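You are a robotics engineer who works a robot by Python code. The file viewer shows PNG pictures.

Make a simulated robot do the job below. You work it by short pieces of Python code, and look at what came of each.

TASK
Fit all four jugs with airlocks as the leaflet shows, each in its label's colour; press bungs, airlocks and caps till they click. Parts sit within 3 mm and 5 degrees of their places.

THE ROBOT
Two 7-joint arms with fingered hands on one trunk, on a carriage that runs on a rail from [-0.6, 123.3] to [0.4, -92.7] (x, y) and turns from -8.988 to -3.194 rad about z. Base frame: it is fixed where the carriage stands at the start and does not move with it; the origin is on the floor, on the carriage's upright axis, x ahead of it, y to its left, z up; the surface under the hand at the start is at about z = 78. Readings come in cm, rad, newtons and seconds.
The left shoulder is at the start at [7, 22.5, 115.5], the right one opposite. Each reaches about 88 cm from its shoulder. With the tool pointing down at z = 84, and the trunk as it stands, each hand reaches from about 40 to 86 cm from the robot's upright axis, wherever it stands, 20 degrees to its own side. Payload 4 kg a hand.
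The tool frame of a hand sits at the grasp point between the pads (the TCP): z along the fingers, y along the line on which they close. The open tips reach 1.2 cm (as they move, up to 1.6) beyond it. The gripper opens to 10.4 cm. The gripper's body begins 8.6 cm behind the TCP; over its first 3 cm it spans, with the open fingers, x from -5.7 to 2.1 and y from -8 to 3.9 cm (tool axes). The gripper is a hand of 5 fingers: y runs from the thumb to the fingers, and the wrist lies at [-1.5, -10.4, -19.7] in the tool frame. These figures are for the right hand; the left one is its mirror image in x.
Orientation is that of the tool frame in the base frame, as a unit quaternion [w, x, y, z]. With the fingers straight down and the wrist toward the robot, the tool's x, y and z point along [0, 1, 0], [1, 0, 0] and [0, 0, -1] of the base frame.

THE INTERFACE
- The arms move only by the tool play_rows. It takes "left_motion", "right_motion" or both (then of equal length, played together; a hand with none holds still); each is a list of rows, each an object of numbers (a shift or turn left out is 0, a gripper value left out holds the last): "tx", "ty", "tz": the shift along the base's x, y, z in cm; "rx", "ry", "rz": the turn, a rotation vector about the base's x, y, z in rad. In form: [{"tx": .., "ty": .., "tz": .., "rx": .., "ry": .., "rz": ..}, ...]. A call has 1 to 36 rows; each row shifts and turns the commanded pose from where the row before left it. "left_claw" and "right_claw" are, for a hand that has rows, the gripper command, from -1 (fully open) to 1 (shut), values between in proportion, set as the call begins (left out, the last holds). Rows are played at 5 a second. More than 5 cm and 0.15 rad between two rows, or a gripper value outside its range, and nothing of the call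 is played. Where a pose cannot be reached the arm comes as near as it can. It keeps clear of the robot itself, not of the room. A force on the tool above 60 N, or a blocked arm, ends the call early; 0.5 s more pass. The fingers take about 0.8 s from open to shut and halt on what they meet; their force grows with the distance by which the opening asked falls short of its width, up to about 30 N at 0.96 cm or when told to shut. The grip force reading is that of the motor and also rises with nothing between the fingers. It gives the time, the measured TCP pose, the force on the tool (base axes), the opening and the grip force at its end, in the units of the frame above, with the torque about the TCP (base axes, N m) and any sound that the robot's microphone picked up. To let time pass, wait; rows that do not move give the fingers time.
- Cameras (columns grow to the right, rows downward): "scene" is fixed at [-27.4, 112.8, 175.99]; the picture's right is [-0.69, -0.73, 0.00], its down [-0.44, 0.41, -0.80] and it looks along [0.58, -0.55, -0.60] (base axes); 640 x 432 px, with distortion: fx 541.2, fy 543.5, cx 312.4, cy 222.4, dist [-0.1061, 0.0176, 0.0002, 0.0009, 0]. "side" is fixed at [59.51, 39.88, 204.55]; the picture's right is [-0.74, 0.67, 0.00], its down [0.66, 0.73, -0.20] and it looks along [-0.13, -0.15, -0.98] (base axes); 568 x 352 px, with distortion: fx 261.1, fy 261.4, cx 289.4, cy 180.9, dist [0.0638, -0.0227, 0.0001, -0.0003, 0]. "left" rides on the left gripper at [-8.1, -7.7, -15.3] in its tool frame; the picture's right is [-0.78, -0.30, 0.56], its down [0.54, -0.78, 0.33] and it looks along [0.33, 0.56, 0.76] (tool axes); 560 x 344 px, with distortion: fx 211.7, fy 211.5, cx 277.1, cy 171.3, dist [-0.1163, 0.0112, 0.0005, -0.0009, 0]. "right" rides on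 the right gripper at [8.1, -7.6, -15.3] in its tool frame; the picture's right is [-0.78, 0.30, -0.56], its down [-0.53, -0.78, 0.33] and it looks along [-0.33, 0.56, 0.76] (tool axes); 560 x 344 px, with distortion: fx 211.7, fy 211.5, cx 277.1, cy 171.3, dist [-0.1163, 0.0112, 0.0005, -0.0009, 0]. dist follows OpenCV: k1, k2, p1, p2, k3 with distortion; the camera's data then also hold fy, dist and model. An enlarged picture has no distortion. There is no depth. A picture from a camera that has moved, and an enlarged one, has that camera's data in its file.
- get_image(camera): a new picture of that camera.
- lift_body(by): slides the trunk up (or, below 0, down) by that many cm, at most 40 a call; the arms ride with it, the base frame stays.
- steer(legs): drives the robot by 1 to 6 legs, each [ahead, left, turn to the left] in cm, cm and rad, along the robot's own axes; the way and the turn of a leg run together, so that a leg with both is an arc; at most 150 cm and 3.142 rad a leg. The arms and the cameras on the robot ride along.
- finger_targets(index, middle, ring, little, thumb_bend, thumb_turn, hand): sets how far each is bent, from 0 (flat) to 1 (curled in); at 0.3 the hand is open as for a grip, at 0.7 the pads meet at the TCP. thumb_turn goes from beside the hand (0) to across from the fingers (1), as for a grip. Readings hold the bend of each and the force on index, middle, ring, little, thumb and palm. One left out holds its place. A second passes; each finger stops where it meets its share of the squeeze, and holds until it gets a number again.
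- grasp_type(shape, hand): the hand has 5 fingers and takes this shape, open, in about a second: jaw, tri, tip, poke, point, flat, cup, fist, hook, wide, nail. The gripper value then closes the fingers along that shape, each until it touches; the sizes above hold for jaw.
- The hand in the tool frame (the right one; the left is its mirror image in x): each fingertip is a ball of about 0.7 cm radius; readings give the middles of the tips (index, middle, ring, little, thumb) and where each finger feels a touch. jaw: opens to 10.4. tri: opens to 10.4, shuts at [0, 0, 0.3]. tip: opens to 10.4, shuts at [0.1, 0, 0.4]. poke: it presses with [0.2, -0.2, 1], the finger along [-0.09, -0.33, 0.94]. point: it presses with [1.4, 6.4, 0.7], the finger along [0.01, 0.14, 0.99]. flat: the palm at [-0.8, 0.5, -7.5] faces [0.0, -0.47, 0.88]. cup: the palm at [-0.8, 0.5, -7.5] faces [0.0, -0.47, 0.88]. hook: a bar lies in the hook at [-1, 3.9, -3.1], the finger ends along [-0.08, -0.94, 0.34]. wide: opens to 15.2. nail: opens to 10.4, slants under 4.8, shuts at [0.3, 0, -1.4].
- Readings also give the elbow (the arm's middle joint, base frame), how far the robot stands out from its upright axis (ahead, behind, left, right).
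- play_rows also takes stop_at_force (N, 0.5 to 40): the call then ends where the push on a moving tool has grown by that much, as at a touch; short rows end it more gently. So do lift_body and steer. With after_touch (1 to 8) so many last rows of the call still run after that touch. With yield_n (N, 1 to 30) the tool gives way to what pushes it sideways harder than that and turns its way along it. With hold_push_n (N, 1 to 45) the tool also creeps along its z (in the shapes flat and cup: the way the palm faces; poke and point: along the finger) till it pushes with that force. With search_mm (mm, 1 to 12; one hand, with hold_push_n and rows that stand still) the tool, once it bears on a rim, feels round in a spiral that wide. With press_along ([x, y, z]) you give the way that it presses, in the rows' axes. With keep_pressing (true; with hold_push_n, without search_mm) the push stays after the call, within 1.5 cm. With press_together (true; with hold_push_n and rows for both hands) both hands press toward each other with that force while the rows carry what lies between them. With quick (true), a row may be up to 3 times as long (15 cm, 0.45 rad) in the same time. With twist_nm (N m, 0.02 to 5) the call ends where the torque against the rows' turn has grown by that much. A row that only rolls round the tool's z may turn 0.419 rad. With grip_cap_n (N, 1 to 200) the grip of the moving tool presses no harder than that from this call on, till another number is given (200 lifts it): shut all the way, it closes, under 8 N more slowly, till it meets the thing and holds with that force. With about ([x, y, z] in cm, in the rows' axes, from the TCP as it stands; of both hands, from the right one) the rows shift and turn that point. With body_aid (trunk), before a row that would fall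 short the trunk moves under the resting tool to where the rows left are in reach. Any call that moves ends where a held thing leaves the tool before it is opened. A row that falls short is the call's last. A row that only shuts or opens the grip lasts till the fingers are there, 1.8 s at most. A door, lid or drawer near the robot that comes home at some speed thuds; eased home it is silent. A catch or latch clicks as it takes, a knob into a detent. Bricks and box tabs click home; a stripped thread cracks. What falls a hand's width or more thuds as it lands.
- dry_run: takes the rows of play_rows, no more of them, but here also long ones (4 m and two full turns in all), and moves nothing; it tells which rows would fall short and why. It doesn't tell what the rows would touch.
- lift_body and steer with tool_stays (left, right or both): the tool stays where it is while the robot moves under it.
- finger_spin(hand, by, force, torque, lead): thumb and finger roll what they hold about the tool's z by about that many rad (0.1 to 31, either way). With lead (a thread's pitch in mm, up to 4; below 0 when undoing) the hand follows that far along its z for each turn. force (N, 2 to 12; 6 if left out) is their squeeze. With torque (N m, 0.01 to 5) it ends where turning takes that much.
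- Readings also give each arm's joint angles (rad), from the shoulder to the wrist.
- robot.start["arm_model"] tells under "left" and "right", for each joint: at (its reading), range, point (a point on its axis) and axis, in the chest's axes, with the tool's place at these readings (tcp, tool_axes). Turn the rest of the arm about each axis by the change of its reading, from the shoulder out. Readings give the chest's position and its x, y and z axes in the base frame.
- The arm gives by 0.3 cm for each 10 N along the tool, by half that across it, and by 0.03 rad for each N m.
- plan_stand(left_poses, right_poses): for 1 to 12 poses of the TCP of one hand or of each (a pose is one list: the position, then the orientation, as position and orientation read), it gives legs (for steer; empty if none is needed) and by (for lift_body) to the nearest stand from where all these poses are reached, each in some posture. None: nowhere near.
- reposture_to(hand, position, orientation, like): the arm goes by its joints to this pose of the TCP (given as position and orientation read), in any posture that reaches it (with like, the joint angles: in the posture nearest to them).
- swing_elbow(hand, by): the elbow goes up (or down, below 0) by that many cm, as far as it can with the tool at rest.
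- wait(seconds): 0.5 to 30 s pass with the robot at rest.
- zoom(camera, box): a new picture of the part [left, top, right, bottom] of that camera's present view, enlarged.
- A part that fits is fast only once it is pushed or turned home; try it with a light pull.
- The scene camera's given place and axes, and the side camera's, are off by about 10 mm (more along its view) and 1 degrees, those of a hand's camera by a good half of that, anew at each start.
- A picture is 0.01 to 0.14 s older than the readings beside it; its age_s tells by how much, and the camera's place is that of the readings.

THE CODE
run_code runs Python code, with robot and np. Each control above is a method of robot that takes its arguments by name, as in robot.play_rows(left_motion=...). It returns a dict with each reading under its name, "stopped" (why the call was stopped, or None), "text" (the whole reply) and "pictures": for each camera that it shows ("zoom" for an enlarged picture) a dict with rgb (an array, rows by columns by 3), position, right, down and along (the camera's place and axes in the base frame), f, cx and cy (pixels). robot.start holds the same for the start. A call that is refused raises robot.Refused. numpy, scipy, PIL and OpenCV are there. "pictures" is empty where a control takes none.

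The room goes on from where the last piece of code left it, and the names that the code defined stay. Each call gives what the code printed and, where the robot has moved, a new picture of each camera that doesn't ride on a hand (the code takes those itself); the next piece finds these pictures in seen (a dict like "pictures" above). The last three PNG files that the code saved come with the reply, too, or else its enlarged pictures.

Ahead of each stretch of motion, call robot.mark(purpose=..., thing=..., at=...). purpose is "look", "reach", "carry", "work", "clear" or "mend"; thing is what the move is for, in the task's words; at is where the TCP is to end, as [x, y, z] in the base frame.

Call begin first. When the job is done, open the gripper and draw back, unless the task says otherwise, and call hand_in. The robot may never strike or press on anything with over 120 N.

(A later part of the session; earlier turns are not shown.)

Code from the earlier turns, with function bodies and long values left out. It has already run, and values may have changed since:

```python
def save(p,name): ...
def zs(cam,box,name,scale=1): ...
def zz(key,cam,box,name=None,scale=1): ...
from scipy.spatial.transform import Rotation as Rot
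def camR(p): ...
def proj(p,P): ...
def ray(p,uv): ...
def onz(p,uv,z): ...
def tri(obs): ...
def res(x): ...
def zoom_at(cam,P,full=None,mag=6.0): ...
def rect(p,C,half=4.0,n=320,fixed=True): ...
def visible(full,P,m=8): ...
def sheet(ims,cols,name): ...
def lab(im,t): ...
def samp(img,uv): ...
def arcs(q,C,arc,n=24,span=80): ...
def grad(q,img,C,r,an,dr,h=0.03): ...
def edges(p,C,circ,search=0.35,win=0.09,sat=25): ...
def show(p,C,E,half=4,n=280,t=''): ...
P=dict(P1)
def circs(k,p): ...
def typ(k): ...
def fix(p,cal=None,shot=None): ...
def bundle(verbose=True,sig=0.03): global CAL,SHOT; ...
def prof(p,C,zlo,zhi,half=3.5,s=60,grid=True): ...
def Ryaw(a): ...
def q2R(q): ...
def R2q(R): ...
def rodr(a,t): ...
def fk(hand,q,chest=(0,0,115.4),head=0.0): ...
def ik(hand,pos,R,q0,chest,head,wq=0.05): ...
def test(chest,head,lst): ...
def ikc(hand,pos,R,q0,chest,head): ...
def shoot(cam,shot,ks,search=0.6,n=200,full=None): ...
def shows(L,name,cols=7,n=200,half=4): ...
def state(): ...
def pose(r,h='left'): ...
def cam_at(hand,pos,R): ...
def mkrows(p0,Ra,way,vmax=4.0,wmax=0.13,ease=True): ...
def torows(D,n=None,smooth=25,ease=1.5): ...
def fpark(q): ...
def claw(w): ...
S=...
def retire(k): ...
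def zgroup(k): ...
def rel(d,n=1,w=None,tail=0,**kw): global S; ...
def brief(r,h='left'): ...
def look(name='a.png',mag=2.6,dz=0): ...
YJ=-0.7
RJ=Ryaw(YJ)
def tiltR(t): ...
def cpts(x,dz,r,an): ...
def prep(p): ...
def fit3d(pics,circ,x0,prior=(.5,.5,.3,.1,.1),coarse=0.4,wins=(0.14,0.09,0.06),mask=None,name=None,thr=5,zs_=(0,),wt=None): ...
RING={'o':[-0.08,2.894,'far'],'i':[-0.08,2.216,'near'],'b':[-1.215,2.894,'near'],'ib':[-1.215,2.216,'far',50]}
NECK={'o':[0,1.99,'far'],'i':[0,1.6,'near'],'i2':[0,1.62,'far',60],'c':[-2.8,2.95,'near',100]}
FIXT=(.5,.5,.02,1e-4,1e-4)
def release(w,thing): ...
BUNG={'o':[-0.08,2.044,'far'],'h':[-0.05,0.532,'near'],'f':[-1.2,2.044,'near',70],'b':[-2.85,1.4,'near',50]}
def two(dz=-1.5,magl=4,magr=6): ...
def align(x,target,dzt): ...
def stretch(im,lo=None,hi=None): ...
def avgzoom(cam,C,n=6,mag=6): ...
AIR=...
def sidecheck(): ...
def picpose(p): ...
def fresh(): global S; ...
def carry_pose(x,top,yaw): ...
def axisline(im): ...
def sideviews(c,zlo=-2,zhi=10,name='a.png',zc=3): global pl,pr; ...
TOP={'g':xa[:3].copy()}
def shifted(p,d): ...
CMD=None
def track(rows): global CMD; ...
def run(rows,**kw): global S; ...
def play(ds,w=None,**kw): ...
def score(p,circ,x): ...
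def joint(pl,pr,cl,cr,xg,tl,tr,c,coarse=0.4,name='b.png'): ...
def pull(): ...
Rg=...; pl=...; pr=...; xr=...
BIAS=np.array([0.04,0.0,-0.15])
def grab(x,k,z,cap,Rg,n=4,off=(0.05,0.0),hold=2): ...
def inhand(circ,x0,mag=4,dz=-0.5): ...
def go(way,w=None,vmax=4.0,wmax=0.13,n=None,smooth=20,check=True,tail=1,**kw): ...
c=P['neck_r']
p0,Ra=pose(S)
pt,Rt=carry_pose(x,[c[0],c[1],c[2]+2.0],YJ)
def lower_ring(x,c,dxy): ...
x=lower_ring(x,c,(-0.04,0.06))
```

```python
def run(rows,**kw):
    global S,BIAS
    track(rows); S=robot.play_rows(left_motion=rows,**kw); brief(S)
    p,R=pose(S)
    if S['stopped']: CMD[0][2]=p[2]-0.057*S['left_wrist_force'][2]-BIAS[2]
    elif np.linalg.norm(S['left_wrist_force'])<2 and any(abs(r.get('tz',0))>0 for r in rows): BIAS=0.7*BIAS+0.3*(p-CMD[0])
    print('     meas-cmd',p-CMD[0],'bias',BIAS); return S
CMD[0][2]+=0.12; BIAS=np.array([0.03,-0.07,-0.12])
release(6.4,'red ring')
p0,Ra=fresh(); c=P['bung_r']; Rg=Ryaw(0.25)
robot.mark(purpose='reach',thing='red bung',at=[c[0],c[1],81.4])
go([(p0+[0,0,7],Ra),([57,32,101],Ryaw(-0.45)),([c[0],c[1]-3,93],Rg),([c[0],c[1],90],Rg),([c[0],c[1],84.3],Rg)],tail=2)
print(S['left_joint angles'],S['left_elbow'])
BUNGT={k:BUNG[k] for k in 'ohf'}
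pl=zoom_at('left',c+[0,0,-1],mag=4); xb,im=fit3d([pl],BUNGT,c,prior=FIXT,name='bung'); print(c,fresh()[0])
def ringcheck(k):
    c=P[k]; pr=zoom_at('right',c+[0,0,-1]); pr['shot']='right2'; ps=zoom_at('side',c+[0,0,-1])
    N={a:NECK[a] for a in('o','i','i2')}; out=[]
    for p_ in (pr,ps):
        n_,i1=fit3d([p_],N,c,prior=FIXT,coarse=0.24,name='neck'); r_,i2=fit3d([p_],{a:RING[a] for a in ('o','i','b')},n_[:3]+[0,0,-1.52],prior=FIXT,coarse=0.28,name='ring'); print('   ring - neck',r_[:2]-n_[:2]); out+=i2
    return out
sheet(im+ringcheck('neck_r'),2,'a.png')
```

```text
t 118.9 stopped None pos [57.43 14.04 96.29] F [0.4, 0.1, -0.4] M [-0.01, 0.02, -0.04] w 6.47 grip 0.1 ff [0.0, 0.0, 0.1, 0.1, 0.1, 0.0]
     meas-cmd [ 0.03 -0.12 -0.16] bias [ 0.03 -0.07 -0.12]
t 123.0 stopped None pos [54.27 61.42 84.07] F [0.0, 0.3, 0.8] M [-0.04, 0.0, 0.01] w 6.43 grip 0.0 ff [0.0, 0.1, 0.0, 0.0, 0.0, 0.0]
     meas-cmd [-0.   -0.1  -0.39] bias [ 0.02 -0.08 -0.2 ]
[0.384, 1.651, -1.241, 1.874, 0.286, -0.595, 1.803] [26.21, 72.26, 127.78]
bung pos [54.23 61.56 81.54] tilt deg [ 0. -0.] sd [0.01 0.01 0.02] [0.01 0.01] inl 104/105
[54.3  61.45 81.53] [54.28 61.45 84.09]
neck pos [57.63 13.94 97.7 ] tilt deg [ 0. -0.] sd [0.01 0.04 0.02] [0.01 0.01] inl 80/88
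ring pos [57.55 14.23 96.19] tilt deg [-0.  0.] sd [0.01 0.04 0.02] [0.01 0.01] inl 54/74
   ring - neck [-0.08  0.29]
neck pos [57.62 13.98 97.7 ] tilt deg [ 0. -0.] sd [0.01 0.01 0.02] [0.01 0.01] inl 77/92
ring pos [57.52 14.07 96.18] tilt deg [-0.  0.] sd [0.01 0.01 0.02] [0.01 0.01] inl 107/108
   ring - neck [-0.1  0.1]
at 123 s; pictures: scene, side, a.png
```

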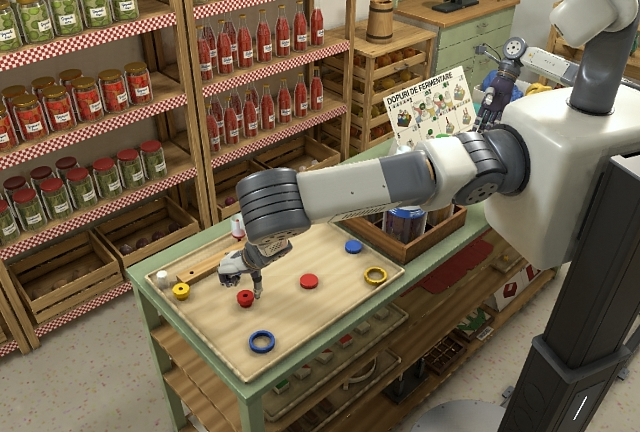

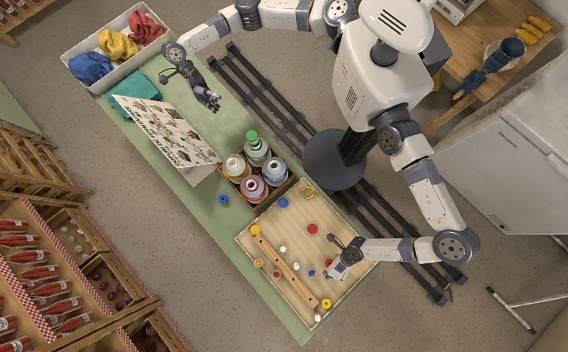

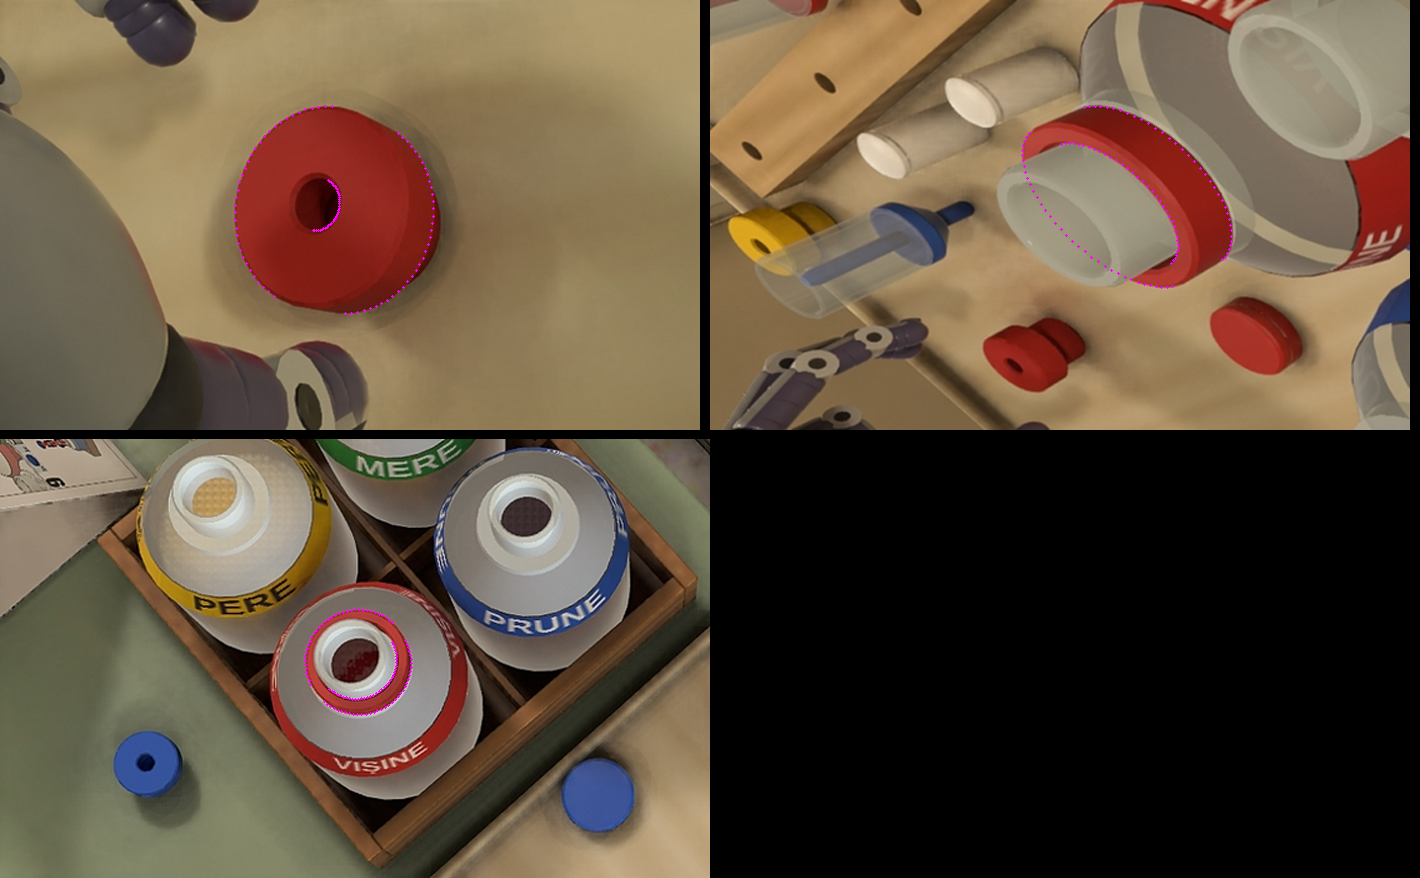

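```python
grab(xb,'bung_r',81.35,30,Rg); x=inhand(BUNGT,xb,dz=-1)
assert S['left_finger_force']>15 and 2.2<S['left_width']<4.2
c=P['neck_r']; c[:2]=[57.63,14.0]; x[3:]*=0.5; p0,Ra=pose(S)
pt,Rt=carry_pose(x,[c[0],c[1],c[2]+3.5],YJ); print(pt)
robot.mark(purpose='carry',thing='red bung',at=[pt[0],pt[1],98.8])
go([(p0+[-0.5,0,12],Ra),([57,34,102],Ryaw(-0.45)),(pt+[0,3,4],Rt),(pt+[0,0,3.6],Rt),(pt,Rt)],tail=2)
print(S['left_joint angles'],S['left_elbow'])
sideviews(c,zlo=-4,zhi=5,zc=1)
NT={k:NECK[k] for k in('o','i','i2')}
x=joint(pl,pr,BUNGT,BUNG,[c[0],c[1],c[2]+3.5],{'i':NECK['i'],'o':[0,1.99,'near',80]},NT,c)
```

```text
t 124.2 stopped None pos [54.16 61.41 81.29] F [-0.2, 0.1, 0.1] M [0.0, 0.02, -0.02] w 6.43 grip 0.0 ff [0.1, 0.0, 0.0, 0.1, 0.0, 0.0]
     meas-cmd [-0.1  -0.12 -0.31] bias [-0.02 -0.09 -0.23]
t 126.2 stopped None pos [54.16 61.44 81.3 ] F [-0.6, -0.2, -0.1] M [-0.04, 0.0, 0.01] w 3.04 grip 29.7 ff [13.7, 13.2, 0.1, 0.0, 26.9, 0.0]
     meas-cmd [-0.1  -0.09 -0.3 ] bias [-0.02 -0.09 -0.23]
[[-0.95, 2.11, 0.4], [1.02, 2.07, 0.28], [2.52, -0.63, -5.9], [3.6, -0.82, -6.49], [-0.03, -2.5, 0.29]]
held pos [54.31 61.71 81.61] tilt deg [ 1.2  -0.15] sd [0.02 0.03 0.04] [0.63 0.79] inl 89/98
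in hand [ 0.18  0.11 -0.11]
[ 57.43  13.93 101.09]
t 130.4 stopped None pos [ 57.56  13.95 100.85] F [0.3, -1.1, -1.0] M [-0.04, 0.0, -0.01] w 2.79 grip 22.3 ff [11.5, 10.2, 0.0, 0.0, 20.6, 0.1]
     meas-cmd [ 0.11 -0.05 -0.43] bias [ 0.02 -0.08 -0.29]
[0.918, 0.672, -0.92, 1.915, 0.778, -1.382, 0.63] [42.41, 51.29, 110.89]
slope 0.487
slope 1.686
target L pos [57.64 13.95 97.7 ] tilt deg [ 0. -0.] sd [0.01 0.01 0.02] [0.01 0.01] inl 44/51
target R pos [57.63 13.94 97.7 ] tilt deg [-0.  0.] sd [0.01 0.04 0.02] [0.01 0.01] inl 62/71
part L pos [ 57.41  14.1  101.14] tilt deg [0.12 0.62] sd [0.04 0.01 0.06] [0.83 0.66] inl 81/88
   along ray 0.18, side 0.00
part L+R pos [ 57.56  14.11 100.94] tilt deg [1.24 0.53] sd [0.01 0.01 0.01] [0.36 0.44] inl 140/166
offset of top [-0.07  0.11] height 3.24
at 130 s; pictures: scene, side, c.png, a.png, b.png
```

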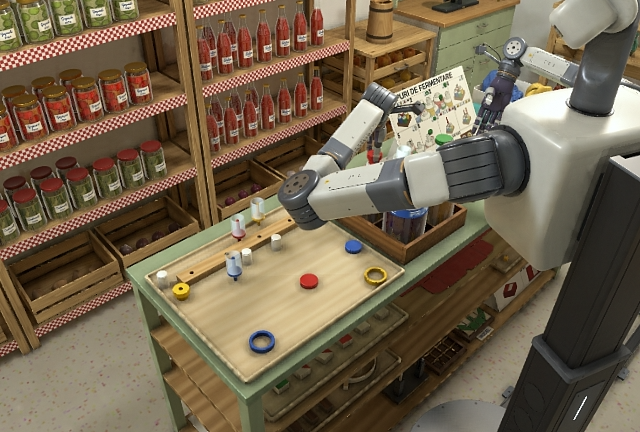

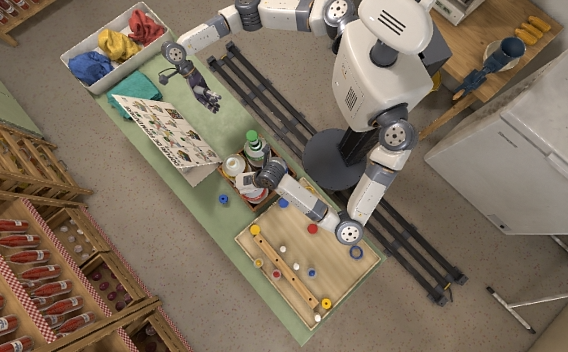

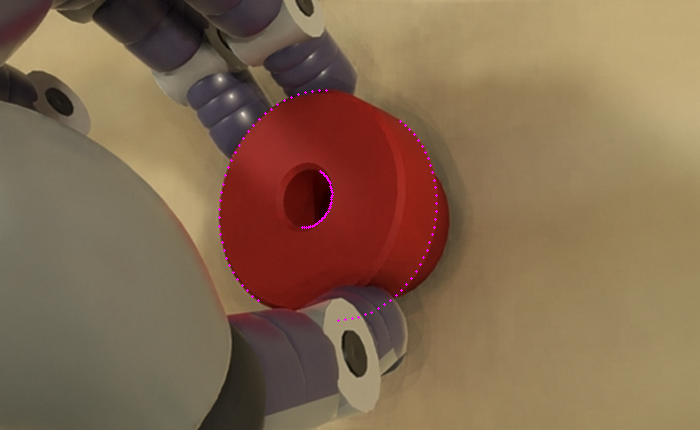

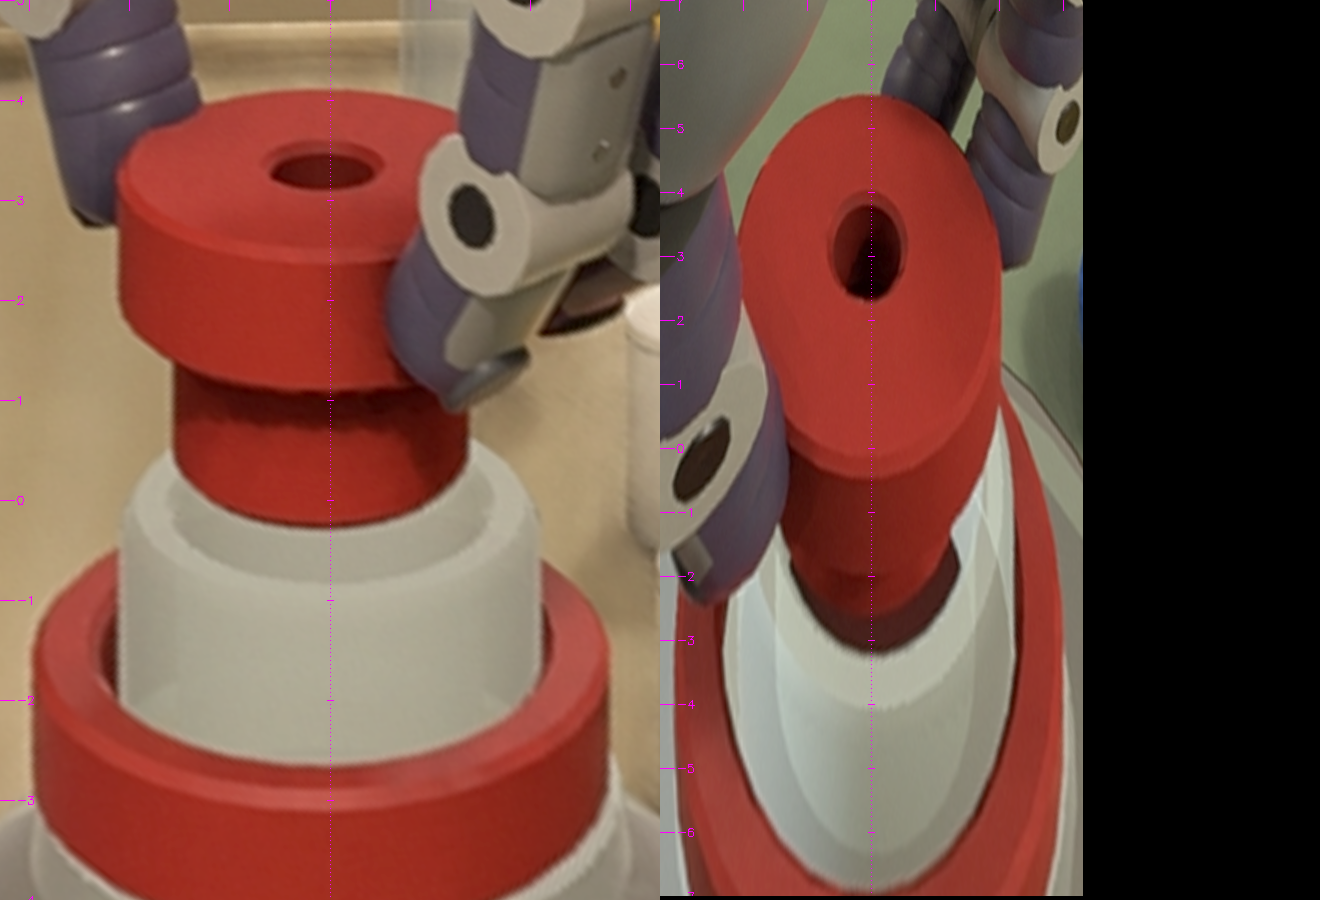

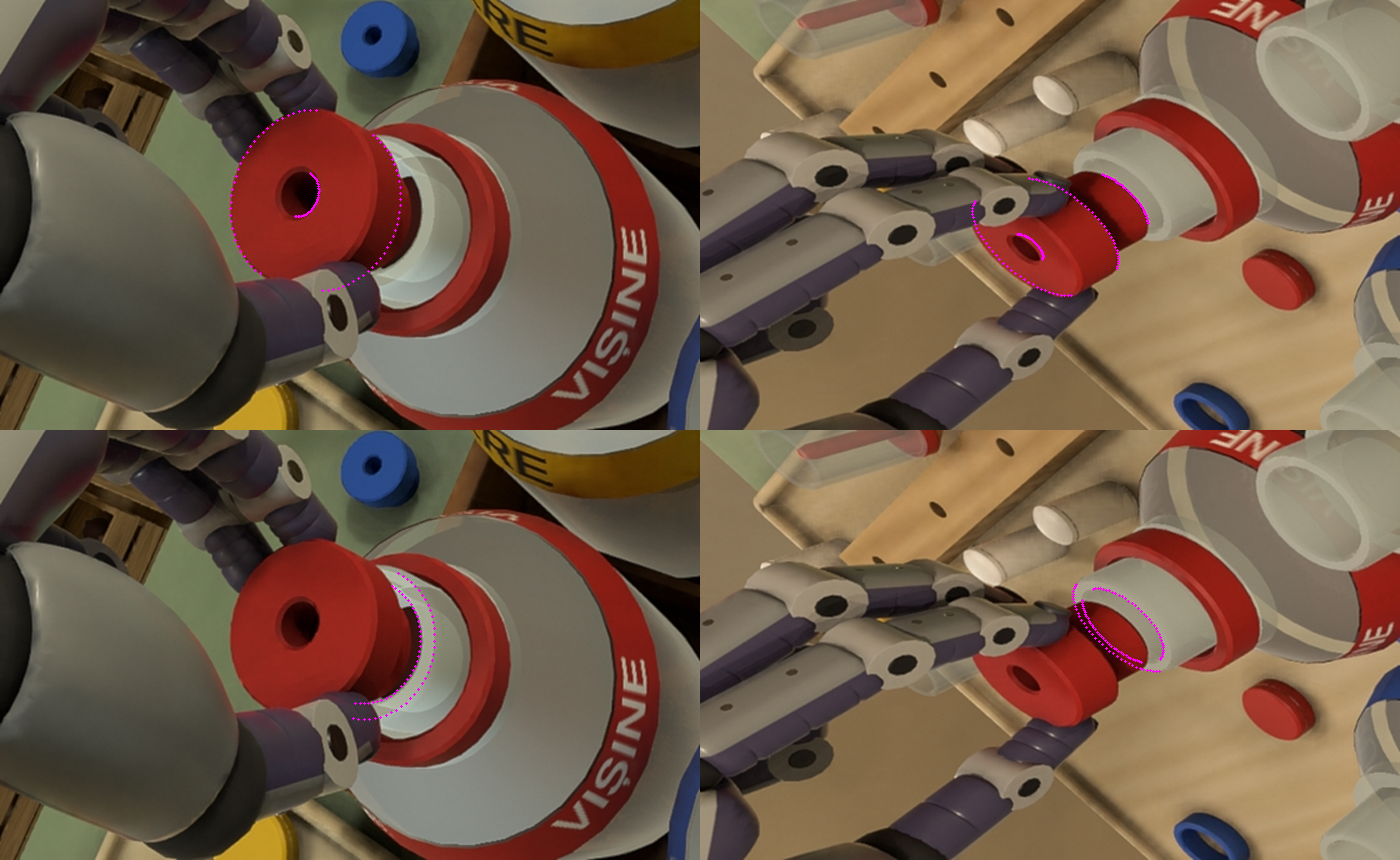

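```python
def insert(thing,dxy,free,rest,push,stop=26,w=(0,0,0)):
    n=max(2,int(round((free-0.25)/0.25)))
    play([(dxy[0]*.7,dxy[1]*.7,-0.08)+tuple(np.array(w)*.7),(dxy[0]*.3,dxy[1]*.3,-0.17)+tuple(np.array(w)*.3)]+[(0,0,-(free-0.25)/n)]*n,stop_at_force=4)
    if S['stopped']: print('MET RESISTANCE EARLY'); return False
    p0,_=pose(S); robot.mark(purpose='work',thing=thing,at=[p0[0],p0[1],p0[2]-rest])
    D=rest+push*0.062; n=int(np.ceil(D/0.19))
    play([(0,0,-D/n)]*n+[(0,0,0)]*2,stop_at_force=stop); return 'snap' in S['text']
ok=insert('red bung',(0.09,-0.13),0.95,0.92,22); print(ok)
sideviews(c,zlo=-4,zhi=4,zc=0)
x=joint(pl,pr,BUNGT,BUNGT,[c[0],c[1],c[2]+1.4],{'c':[-1.52,2.76,'near',80],'i':[-1.6,2.216,'near',80]},{'c':[-1.52,2.76,'near',80],'i':[-1.6,2.216,'near',80]},c+[-0.1,0.1,0],coarse=0.28)
```

```text
t 131.7 stopped None pos [ 57.63  13.87 100.18] F [0.3, -0.2, -0.1] M [-0.06, 0.0, 0.01] w 2.78 grip 22.5 ff [11.7, 10.8, 0.1, 0.0, 20.8, 0.0]
     meas-cmd [ 0.09 -0.   -0.15] bias [ 0.04 -0.06 -0.25]
t 134.8 stopped None pos [57.58 13.79 98.8 ] F [-0.6, 1.0, 18.2] M [0.05, 0.03, -0.03] w 2.69 grip 30.0 ff [16.6, 15.5, 0.0, 0.0, 31.0, 0.0]
   >> heard: snap
     meas-cmd [ 0.04 -0.08  0.75] bias [ 0.04 -0.06 -0.25]
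True
slope 0.49
slope 1.49
target L pos [57.66 14.07 97.7 ] tilt deg [-0.  0.] sd [0.01 0.01 0.02] [0.01 0.01] inl 58/58
target R pos [57.4  14.26 97.7 ] tilt deg [-0. -0.] sd [0.01 0.04 0.02] [0.01 0.01] inl 58/66
part L pos [57.54 14.   99.16] tilt deg [ 0.   -0.19] sd [0.03 0.01 0.05] [0.75 0.63] inl 97/100
   along ray 0.18, side -0.06
part L+R pos [57.62 14.01 99.04] tilt deg [ 0.55 -0.81] sd [0.01 0.01 0.01] [0.3 0.4] inl 155/165
offset of top [ 0.09 -0.09] height 1.34
at 135 s; pictures: scene, side, a.png, b.png
```

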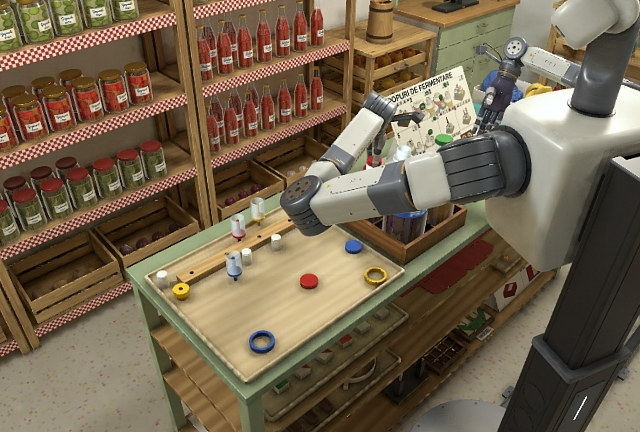

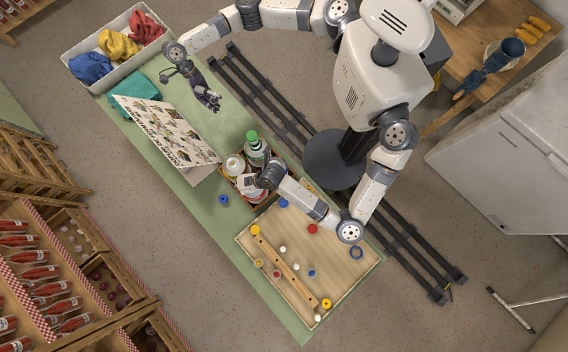

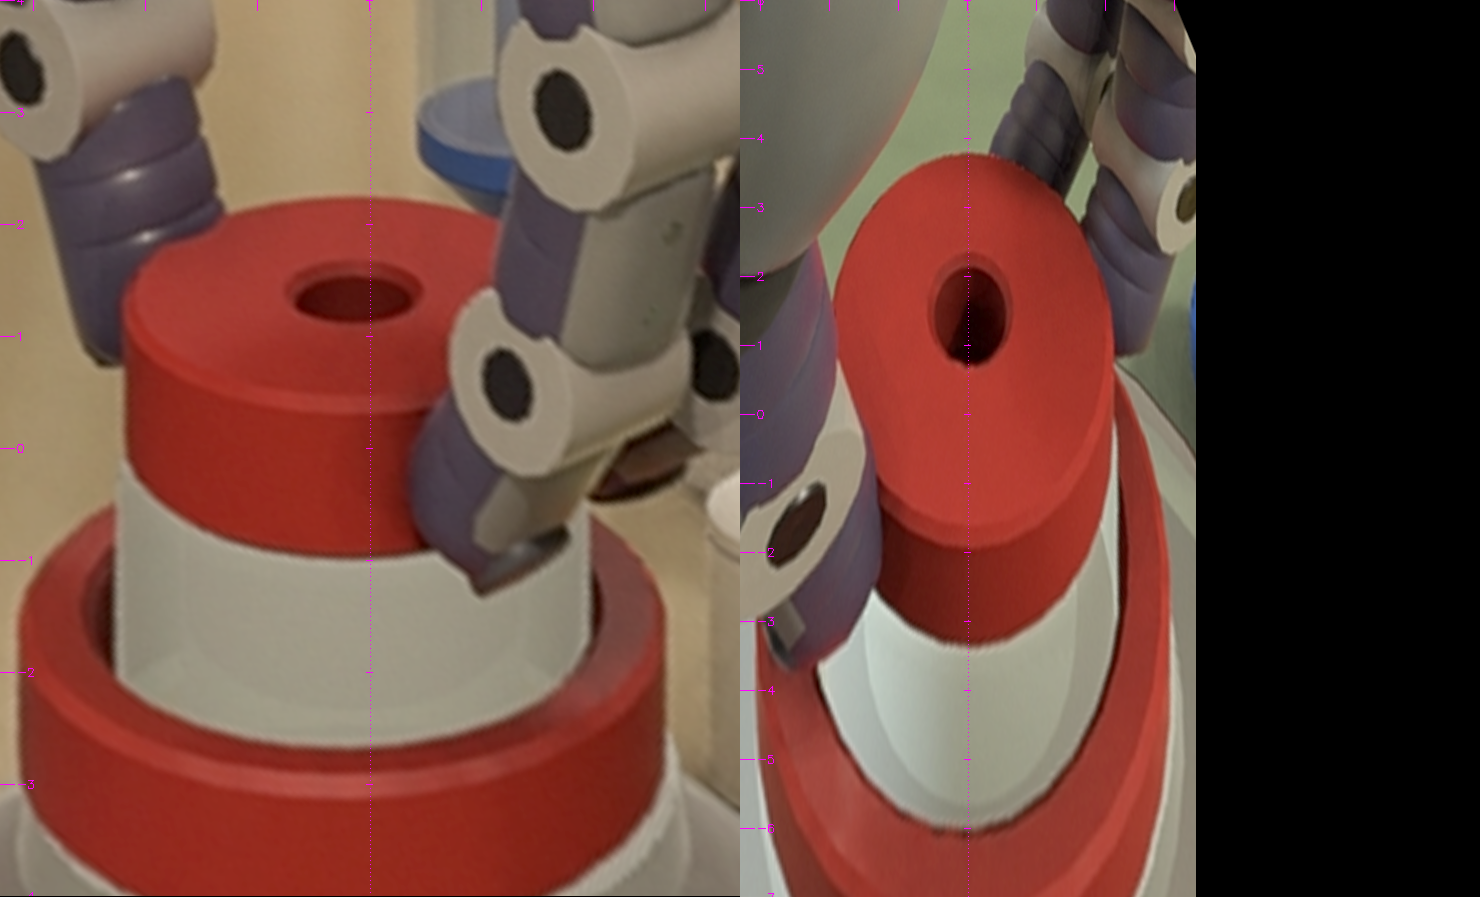

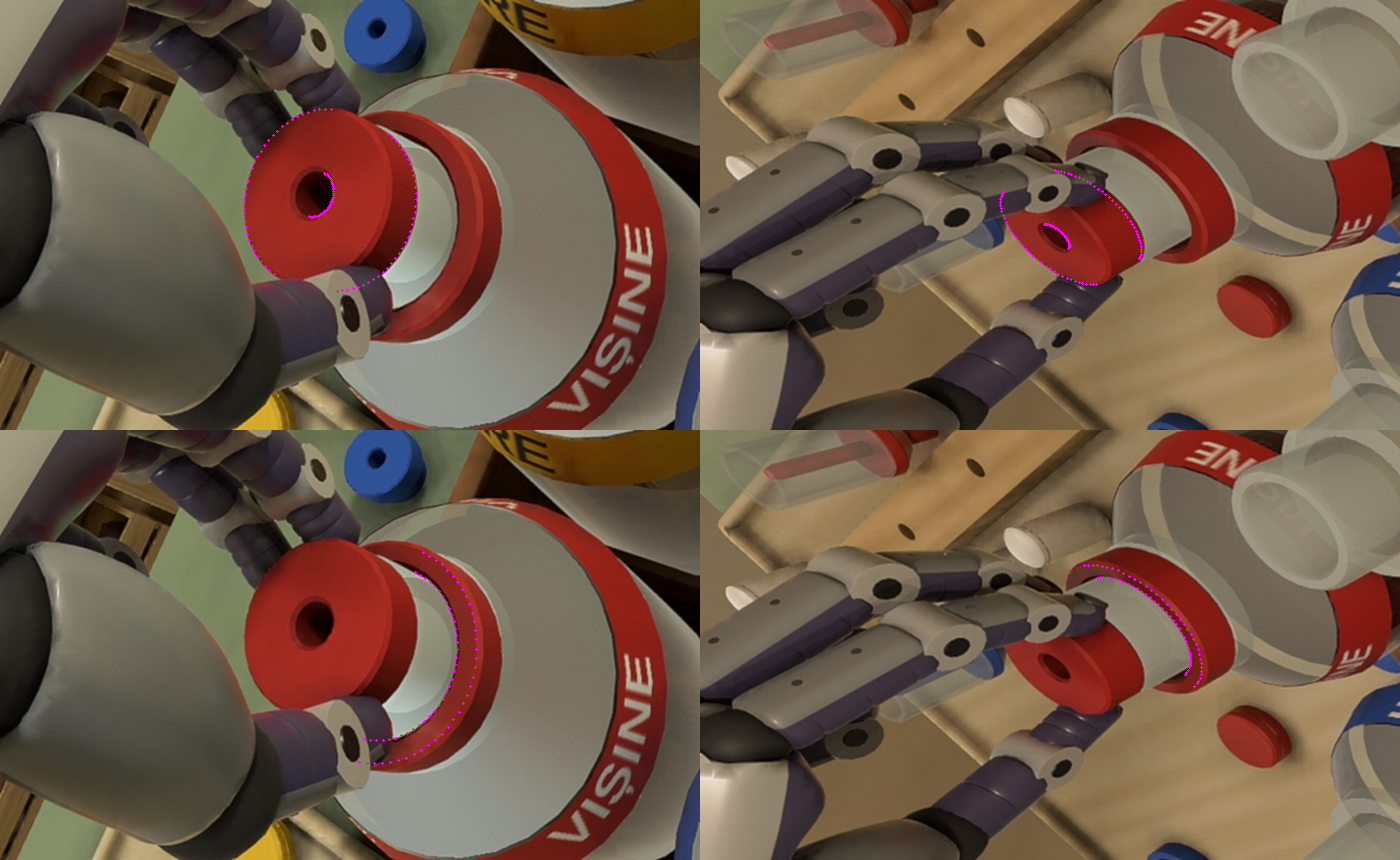

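```python
def bungplace(c):
    pr=zoom_at('right',[c[0],c[1],98.5]); pr['shot']='right2'; ps=zoom_at('side',[c[0],c[1],99.07])
    return fit3d([pr,ps],[BUNGT]*2,[c[0],c[1],99.07],prior=(.3,.3,.2,.01,.01),coarse=0.28,name='bung R+side')
if pull():
    release(6.4,'red bung')
    p0,Ra=fresh(); c=P['air_r']; Rg=Ryaw(-0.3)
    robot.mark(purpose='reach',thing='red airlock',at=[c[0],c[1],84.5])
    go([(p0+[0,0,5.5],Ra),([66,30,102],Ryaw(-0.5)),([c[0],c[1]-1,96],Rg),([c[0],c[1],94],Rg),([c[0],c[1],89.4],Rg)],tail=2)
    print(S['left_joint angles'],S['left_elbow'])
    pl=zoom_at('left',c+[0,0,-3],mag=4); xa,im=fit3d([pl],AIR,c,prior=FIXT,name='air'); print(c,fresh()[0])
    xB,im2=bungplace(P['neck_r']); sheet(im+im2,2,'a.png')
```

```text
t 136.8 stopped None pos [57.59 13.8  98.93] F [-1.0, -1.4, -5.8] M [-0.02, -0.01, -0.03] w 2.64 grip 30.3 ff [16.1, 14.7, 0.0, 0.0, 27.8, 0.1]
     meas-cmd [ 0.05 -0.07 -0.6 ] bias [ 0.04 -0.06 -0.25]
pull holds 0.13
t 139.2 stopped None pos [57.59 13.79 98.93] F [0.2, 0.8, 0.2] M [0.01, 0.01, -0.01] w 6.41 grip 0.1 ff [0.0, 0.1, 0.0, 0.1, 0.0, 0.0]
     meas-cmd [ 0.05 -0.08 -0.6 ] bias [ 0.04 -0.06 -0.25]
t 142.8 stopped None pos [74.71 48.51 89.45] F [-0.4, -0.7, -0.2] M [0.02, -0.01, -0.03] w 6.4 grip 0.0 ff [0.0, 0.1, 0.0, 0.0, 0.0, 0.0]
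     meas-cmd [ 0.04 -0.12 -0.26] bias [ 0.04 -0.08 -0.25]
[0.646, 1.075, -0.723, 1.292, 1.094, -0.817, 0.161] [35.3, 64.18, 113.81]
air pos [74.71 48.56 87.  ] tilt deg [-0.  0.] sd [0.01 0.01 0.02] [0.01 0.01] inl 170/189
[74.68 48.57 86.99] [74.66 48.61 89.38]
bung R+side pos [57.64 14.05 99.13] tilt deg [0.31 0.06] sd [0.01 0.01 0.01] [0.26 0.33] inl 134/159
at 143 s; pictures: scene, side, a.png
```

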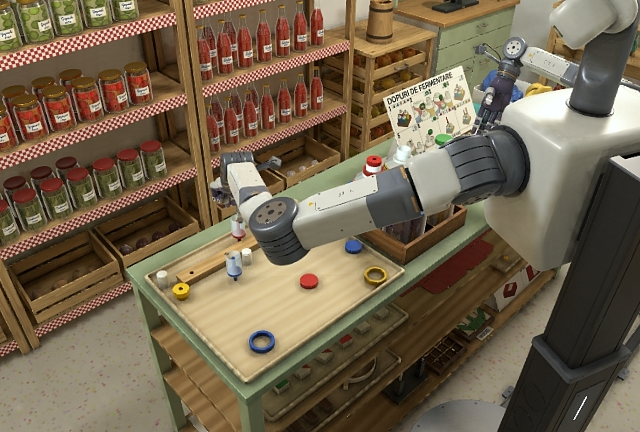

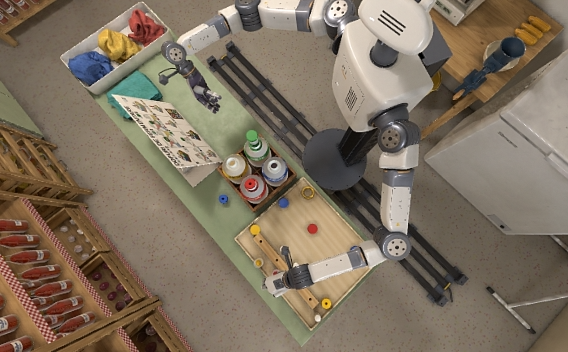

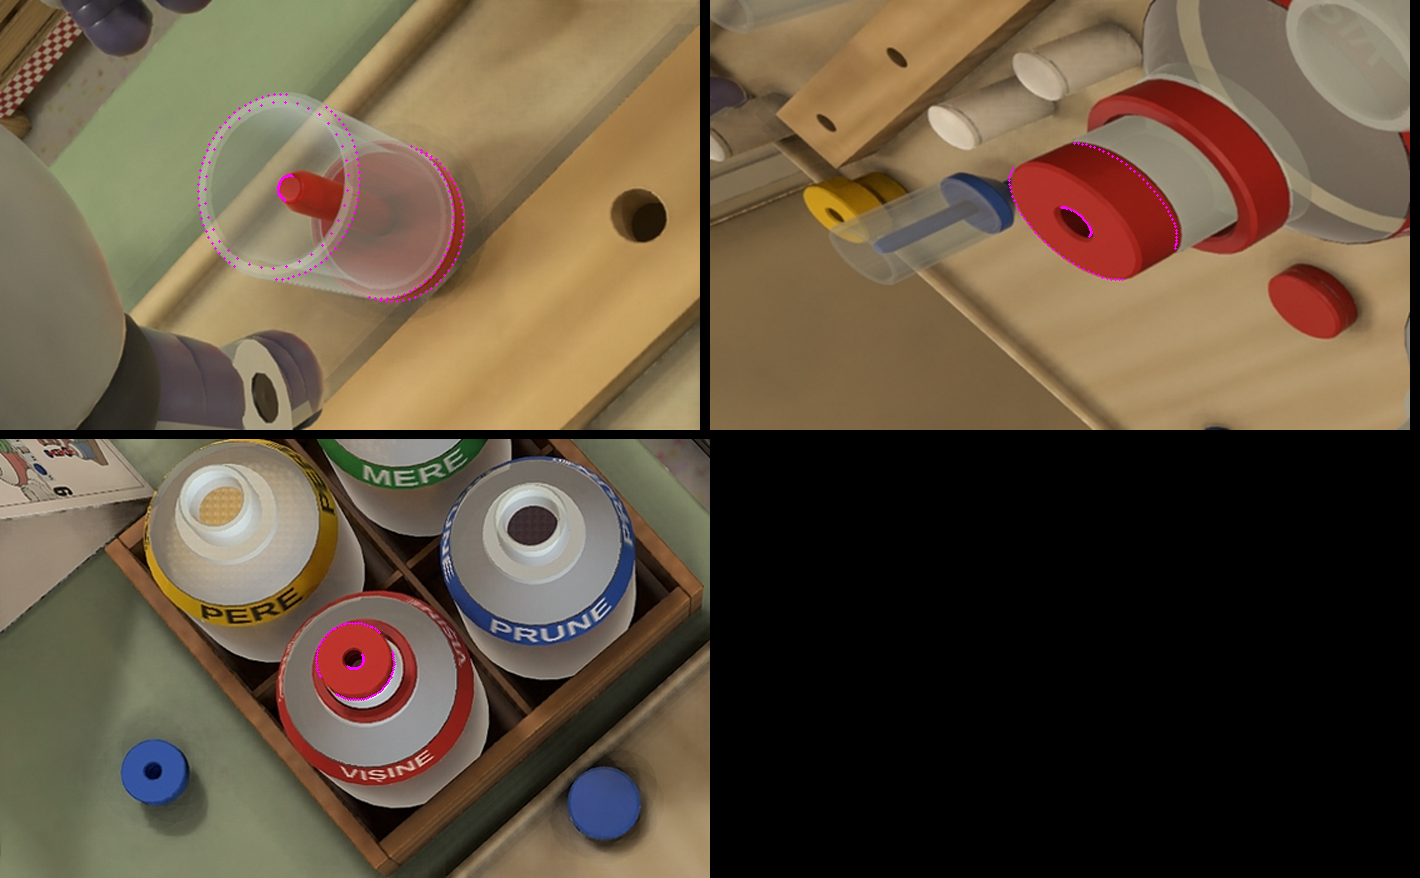

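```python
def grab_air(xa,k,Rg):
    grab(xa,k,xa[2]-2.5,6,Rg,n=5,hold=1)
    play([(0,0,0)]*2,w=0,grip_cap_n=28); print(S['left_fingertips'])
    return inhand(AIR,xa,mag=3.5,dz=0)
x=grab_air(xa,'air_r',Rg)
```

```text
t 144.2 stopped None pos [74.69 48.39 84.46] F [-0.2, -0.4, -0.6] M [-0.01, 0.0, 0.02] w 6.4 grip 0.0 ff [0.0, 0.0, 0.0, 0.0, 0.1, 0.0]
     meas-cmd [ 0.04 -0.19 -0.31] bias [ 0.04 -0.11 -0.27]
t 145.9 stopped None pos [74.69 48.38 84.47] F [-1.1, 0.0, 0.6] M [0.01, 0.02, 0.02] w 3.1 grip 3.9 ff [2.6, 1.7, 0.0, 0.0, 4.1, 0.0]
     meas-cmd [ 0.04 -0.2  -0.3 ] bias [ 0.04 -0.11 -0.27]
[[-1.04, 2.18, 0.4], [0.91, 1.95, 0.37], [2.54, -0.69, -5.83], [3.63, -0.8, -6.25], [-0.01, -2.63, 0.28]]
t 146.8 stopped None pos [74.69 48.37 84.48] F [0.5, 0.2, 0.1] M [0.03, -0.01, 0.02] w 2.64 grip 19.3 ff [10.0, 6.9, 0.0, 0.0, 16.8, 0.1]
     meas-cmd [ 0.04 -0.21 -0.29] bias [ 0.04 -0.11 -0.27]
[[-1.0, 2.14, 0.42], [0.93, 2.03, 0.5], [2.46, -0.59, -6.39], [3.6, -0.69, -6.91], [0.13, -2.41, 0.33]]
held pos [74.72 48.27 87.  ] tilt deg [ 2.84 -0.91] sd [0.02 0.01 0.03] [0.18 0.17] inl 149/166
in hand [-0.23  0.08 -2.55]
at 147 s; pictures: scene, side, c.png
```

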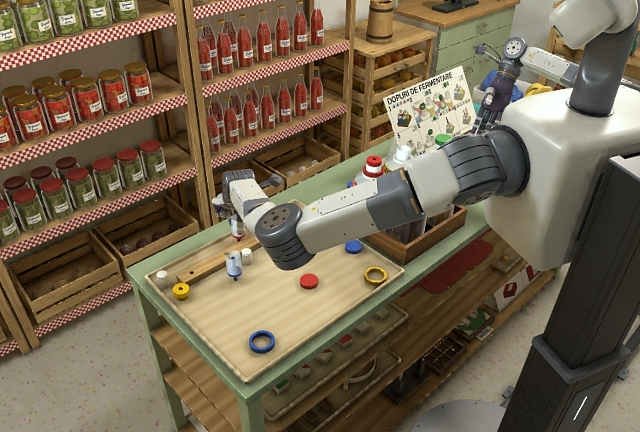

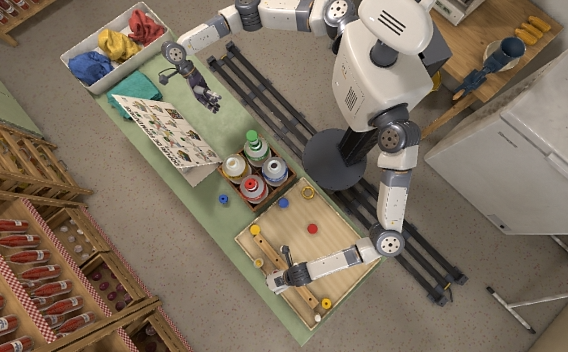

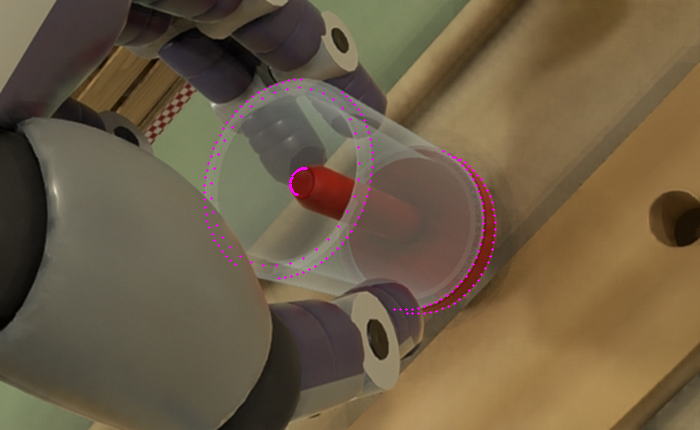

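```python
c=np.array([xB[0],xB[1],99.08]); p0,Ra=pose(S)
pt,Rt=carry_pose(x,[c[0],c[1],c[2]+0.7+8.36],YJ); print(pt)
robot.mark(purpose='carry',thing='red airlock',at=[pt[0],pt[1],pt[2]-2.3])
go([(p0+[-0.3,0,13],Ra),([65,30,108],Ryaw(-0.55)),(pt+[0.5,2,3.8],Rt),(pt+[0,0,3.6],Rt),(pt,Rt)],tail=2)
print(S['left_joint angles'],S['left_elbow'])
sideviews(c,zlo=-2,zhi=10,zc=3.6)
AIRR={'b':[-5.6,1.9,'near',80],'t':[-5.0,1.88,'near',80],'o':[0,1.85,'far'],'o2':AIR['o2']}
x=joint(pl,pr,AIR,AIRR,[c[0],c[1],c[2]+9.06],{'f':BUNG['f'],'t':[0,1.9,'near',70]},BUNGT,c)
print('tip offset',cpts(x,-8.36,0,np.array([0.]))[0]-c)
```

```text
[ 57.65  14.19 105.58]
t 150.5 stopped None pos [ 57.5   14.29 105.47] F [0.9, 0.1, -0.2] M [0.0, 0.01, 0.02] w 2.56 grip 19.6 ff [11.4, 8.4, 0.0, 0.0, 17.0, 0.0]
     meas-cmd [-0.1   0.01 -0.4 ] bias [ 0.   -0.07 -0.31]
[0.993, 0.684, -0.871, 1.923, 0.89, -1.438, 0.627] [43.44, 51.35, 113.06]
slope 0.454
slope 2.109
target L pos [57.56 13.96 99.08] tilt deg [ 0. -0.] sd [0.01 0.01 0.02] [0.01 0.01] inl 58/65
target R pos [57.63 14.19 99.08] tilt deg [ 0. -0.] sd [0.01 0.05 0.02] [0.01 0.01] inl 63/67
part L pos [ 57.53  14.19 108.18] tilt deg [-0.29  1.36] sd [0.03 0.01 0.04] [0.2  0.18] inl 144/168
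   along ray 0.30, side -0.12
part L+R pos [ 57.68  14.16 108.  ] tilt deg [-0.04  2.4 ] sd [0.01 0.01 0.01] [0.19 0.17] inl 175/226
offset of top [0.04 0.12] height 8.92
tip offset [-0.31  0.11  0.57]
at 151 s; pictures: scene, side, a.png, b.png
```

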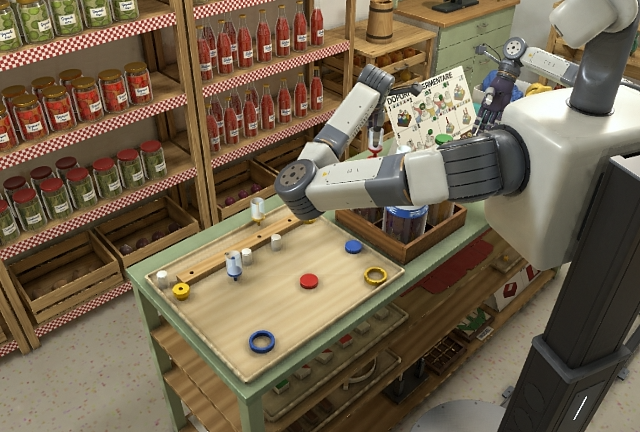

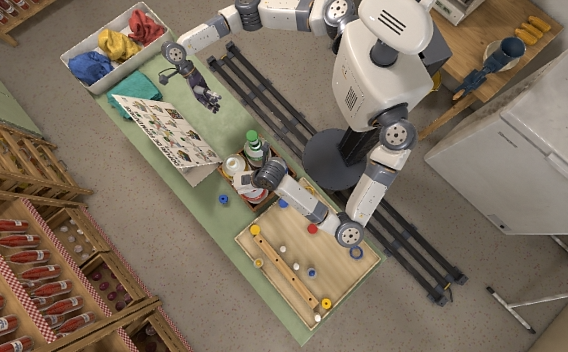

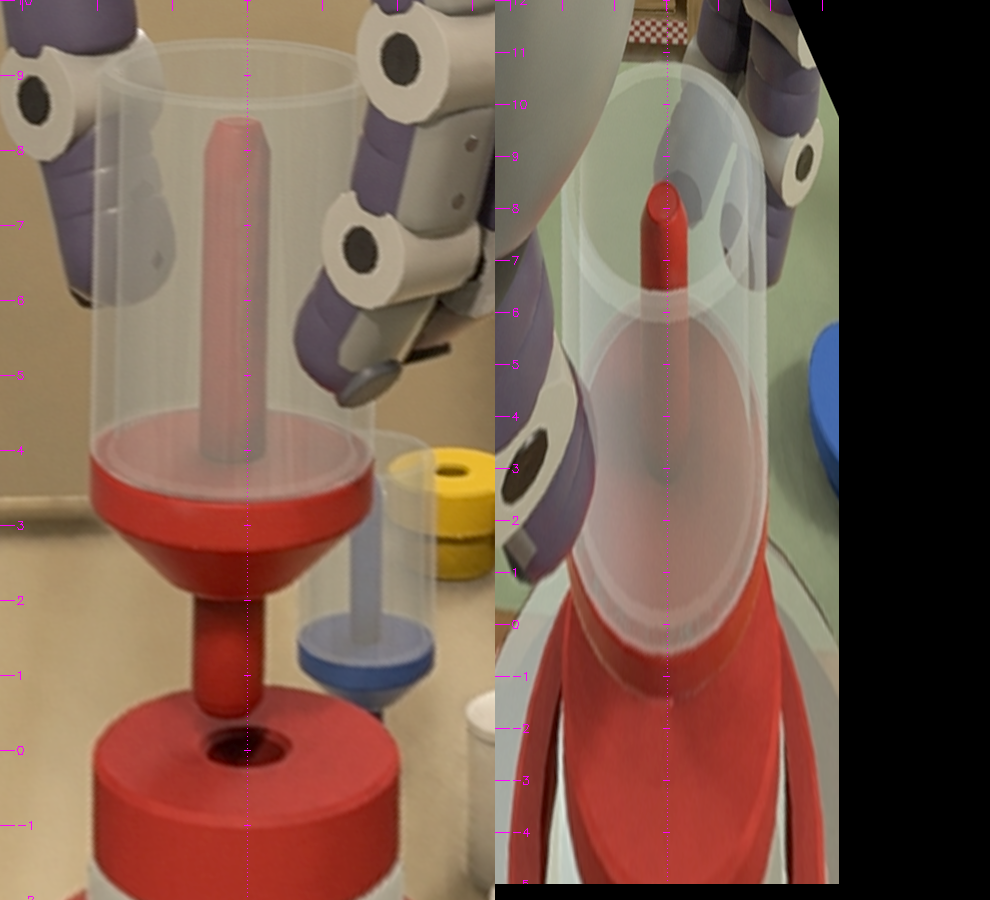

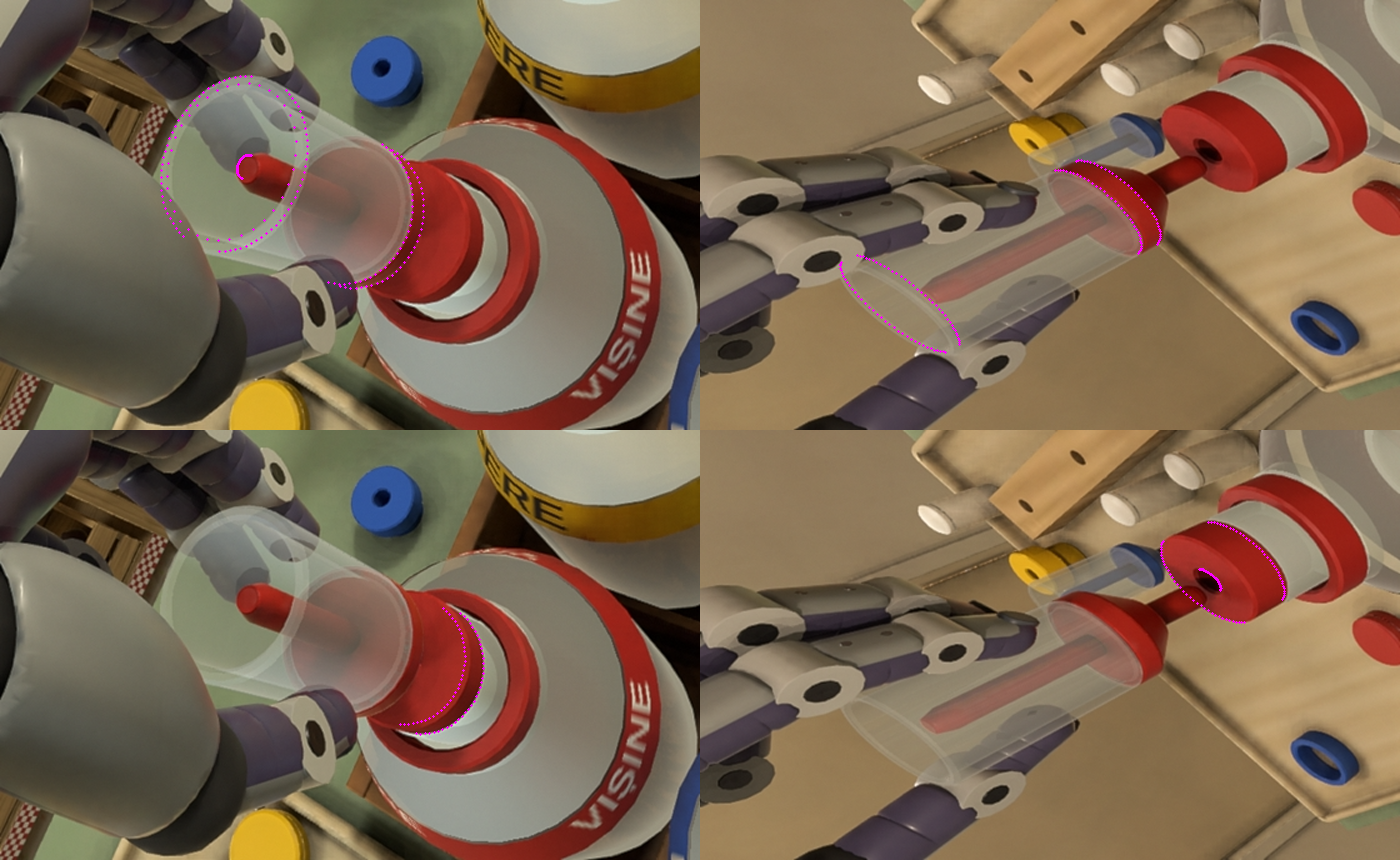

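```python
ok=insert('red airlock',(0.21,-0.11),1.5,0.7,19,stop=22); print(ok)
sideviews(c,zlo=-2,zhi=9,zc=3)
```

```text
t 152.3 stopped None pos [ 57.9   14.16 104.03] F [0.2, 1.1, 0.6] M [-0.02, -0.03, 0.0] w 2.57 grip 20.3 ff [11.5, 8.6, 0.0, 0.0, 17.3, 0.0]
     meas-cmd [ 0.09 -0.01 -0.34] bias [ 0.03 -0.05 -0.32]
t 154.9 stopped None pos [ 57.8   14.11 103.24] F [-1.6, 1.9, 16.0] M [0.03, 0.01, 0.08] w 2.48 grip 28.3 ff [14.5, 11.5, 0.1, 0.1, 28.1, 0.0]
   >> heard: snap
     meas-cmd [-0.01 -0.06  0.75] bias [ 0.03 -0.05 -0.32]
True
slope 0.458
slope 1.889
at 155 s; pictures: scene, side, a.png
```

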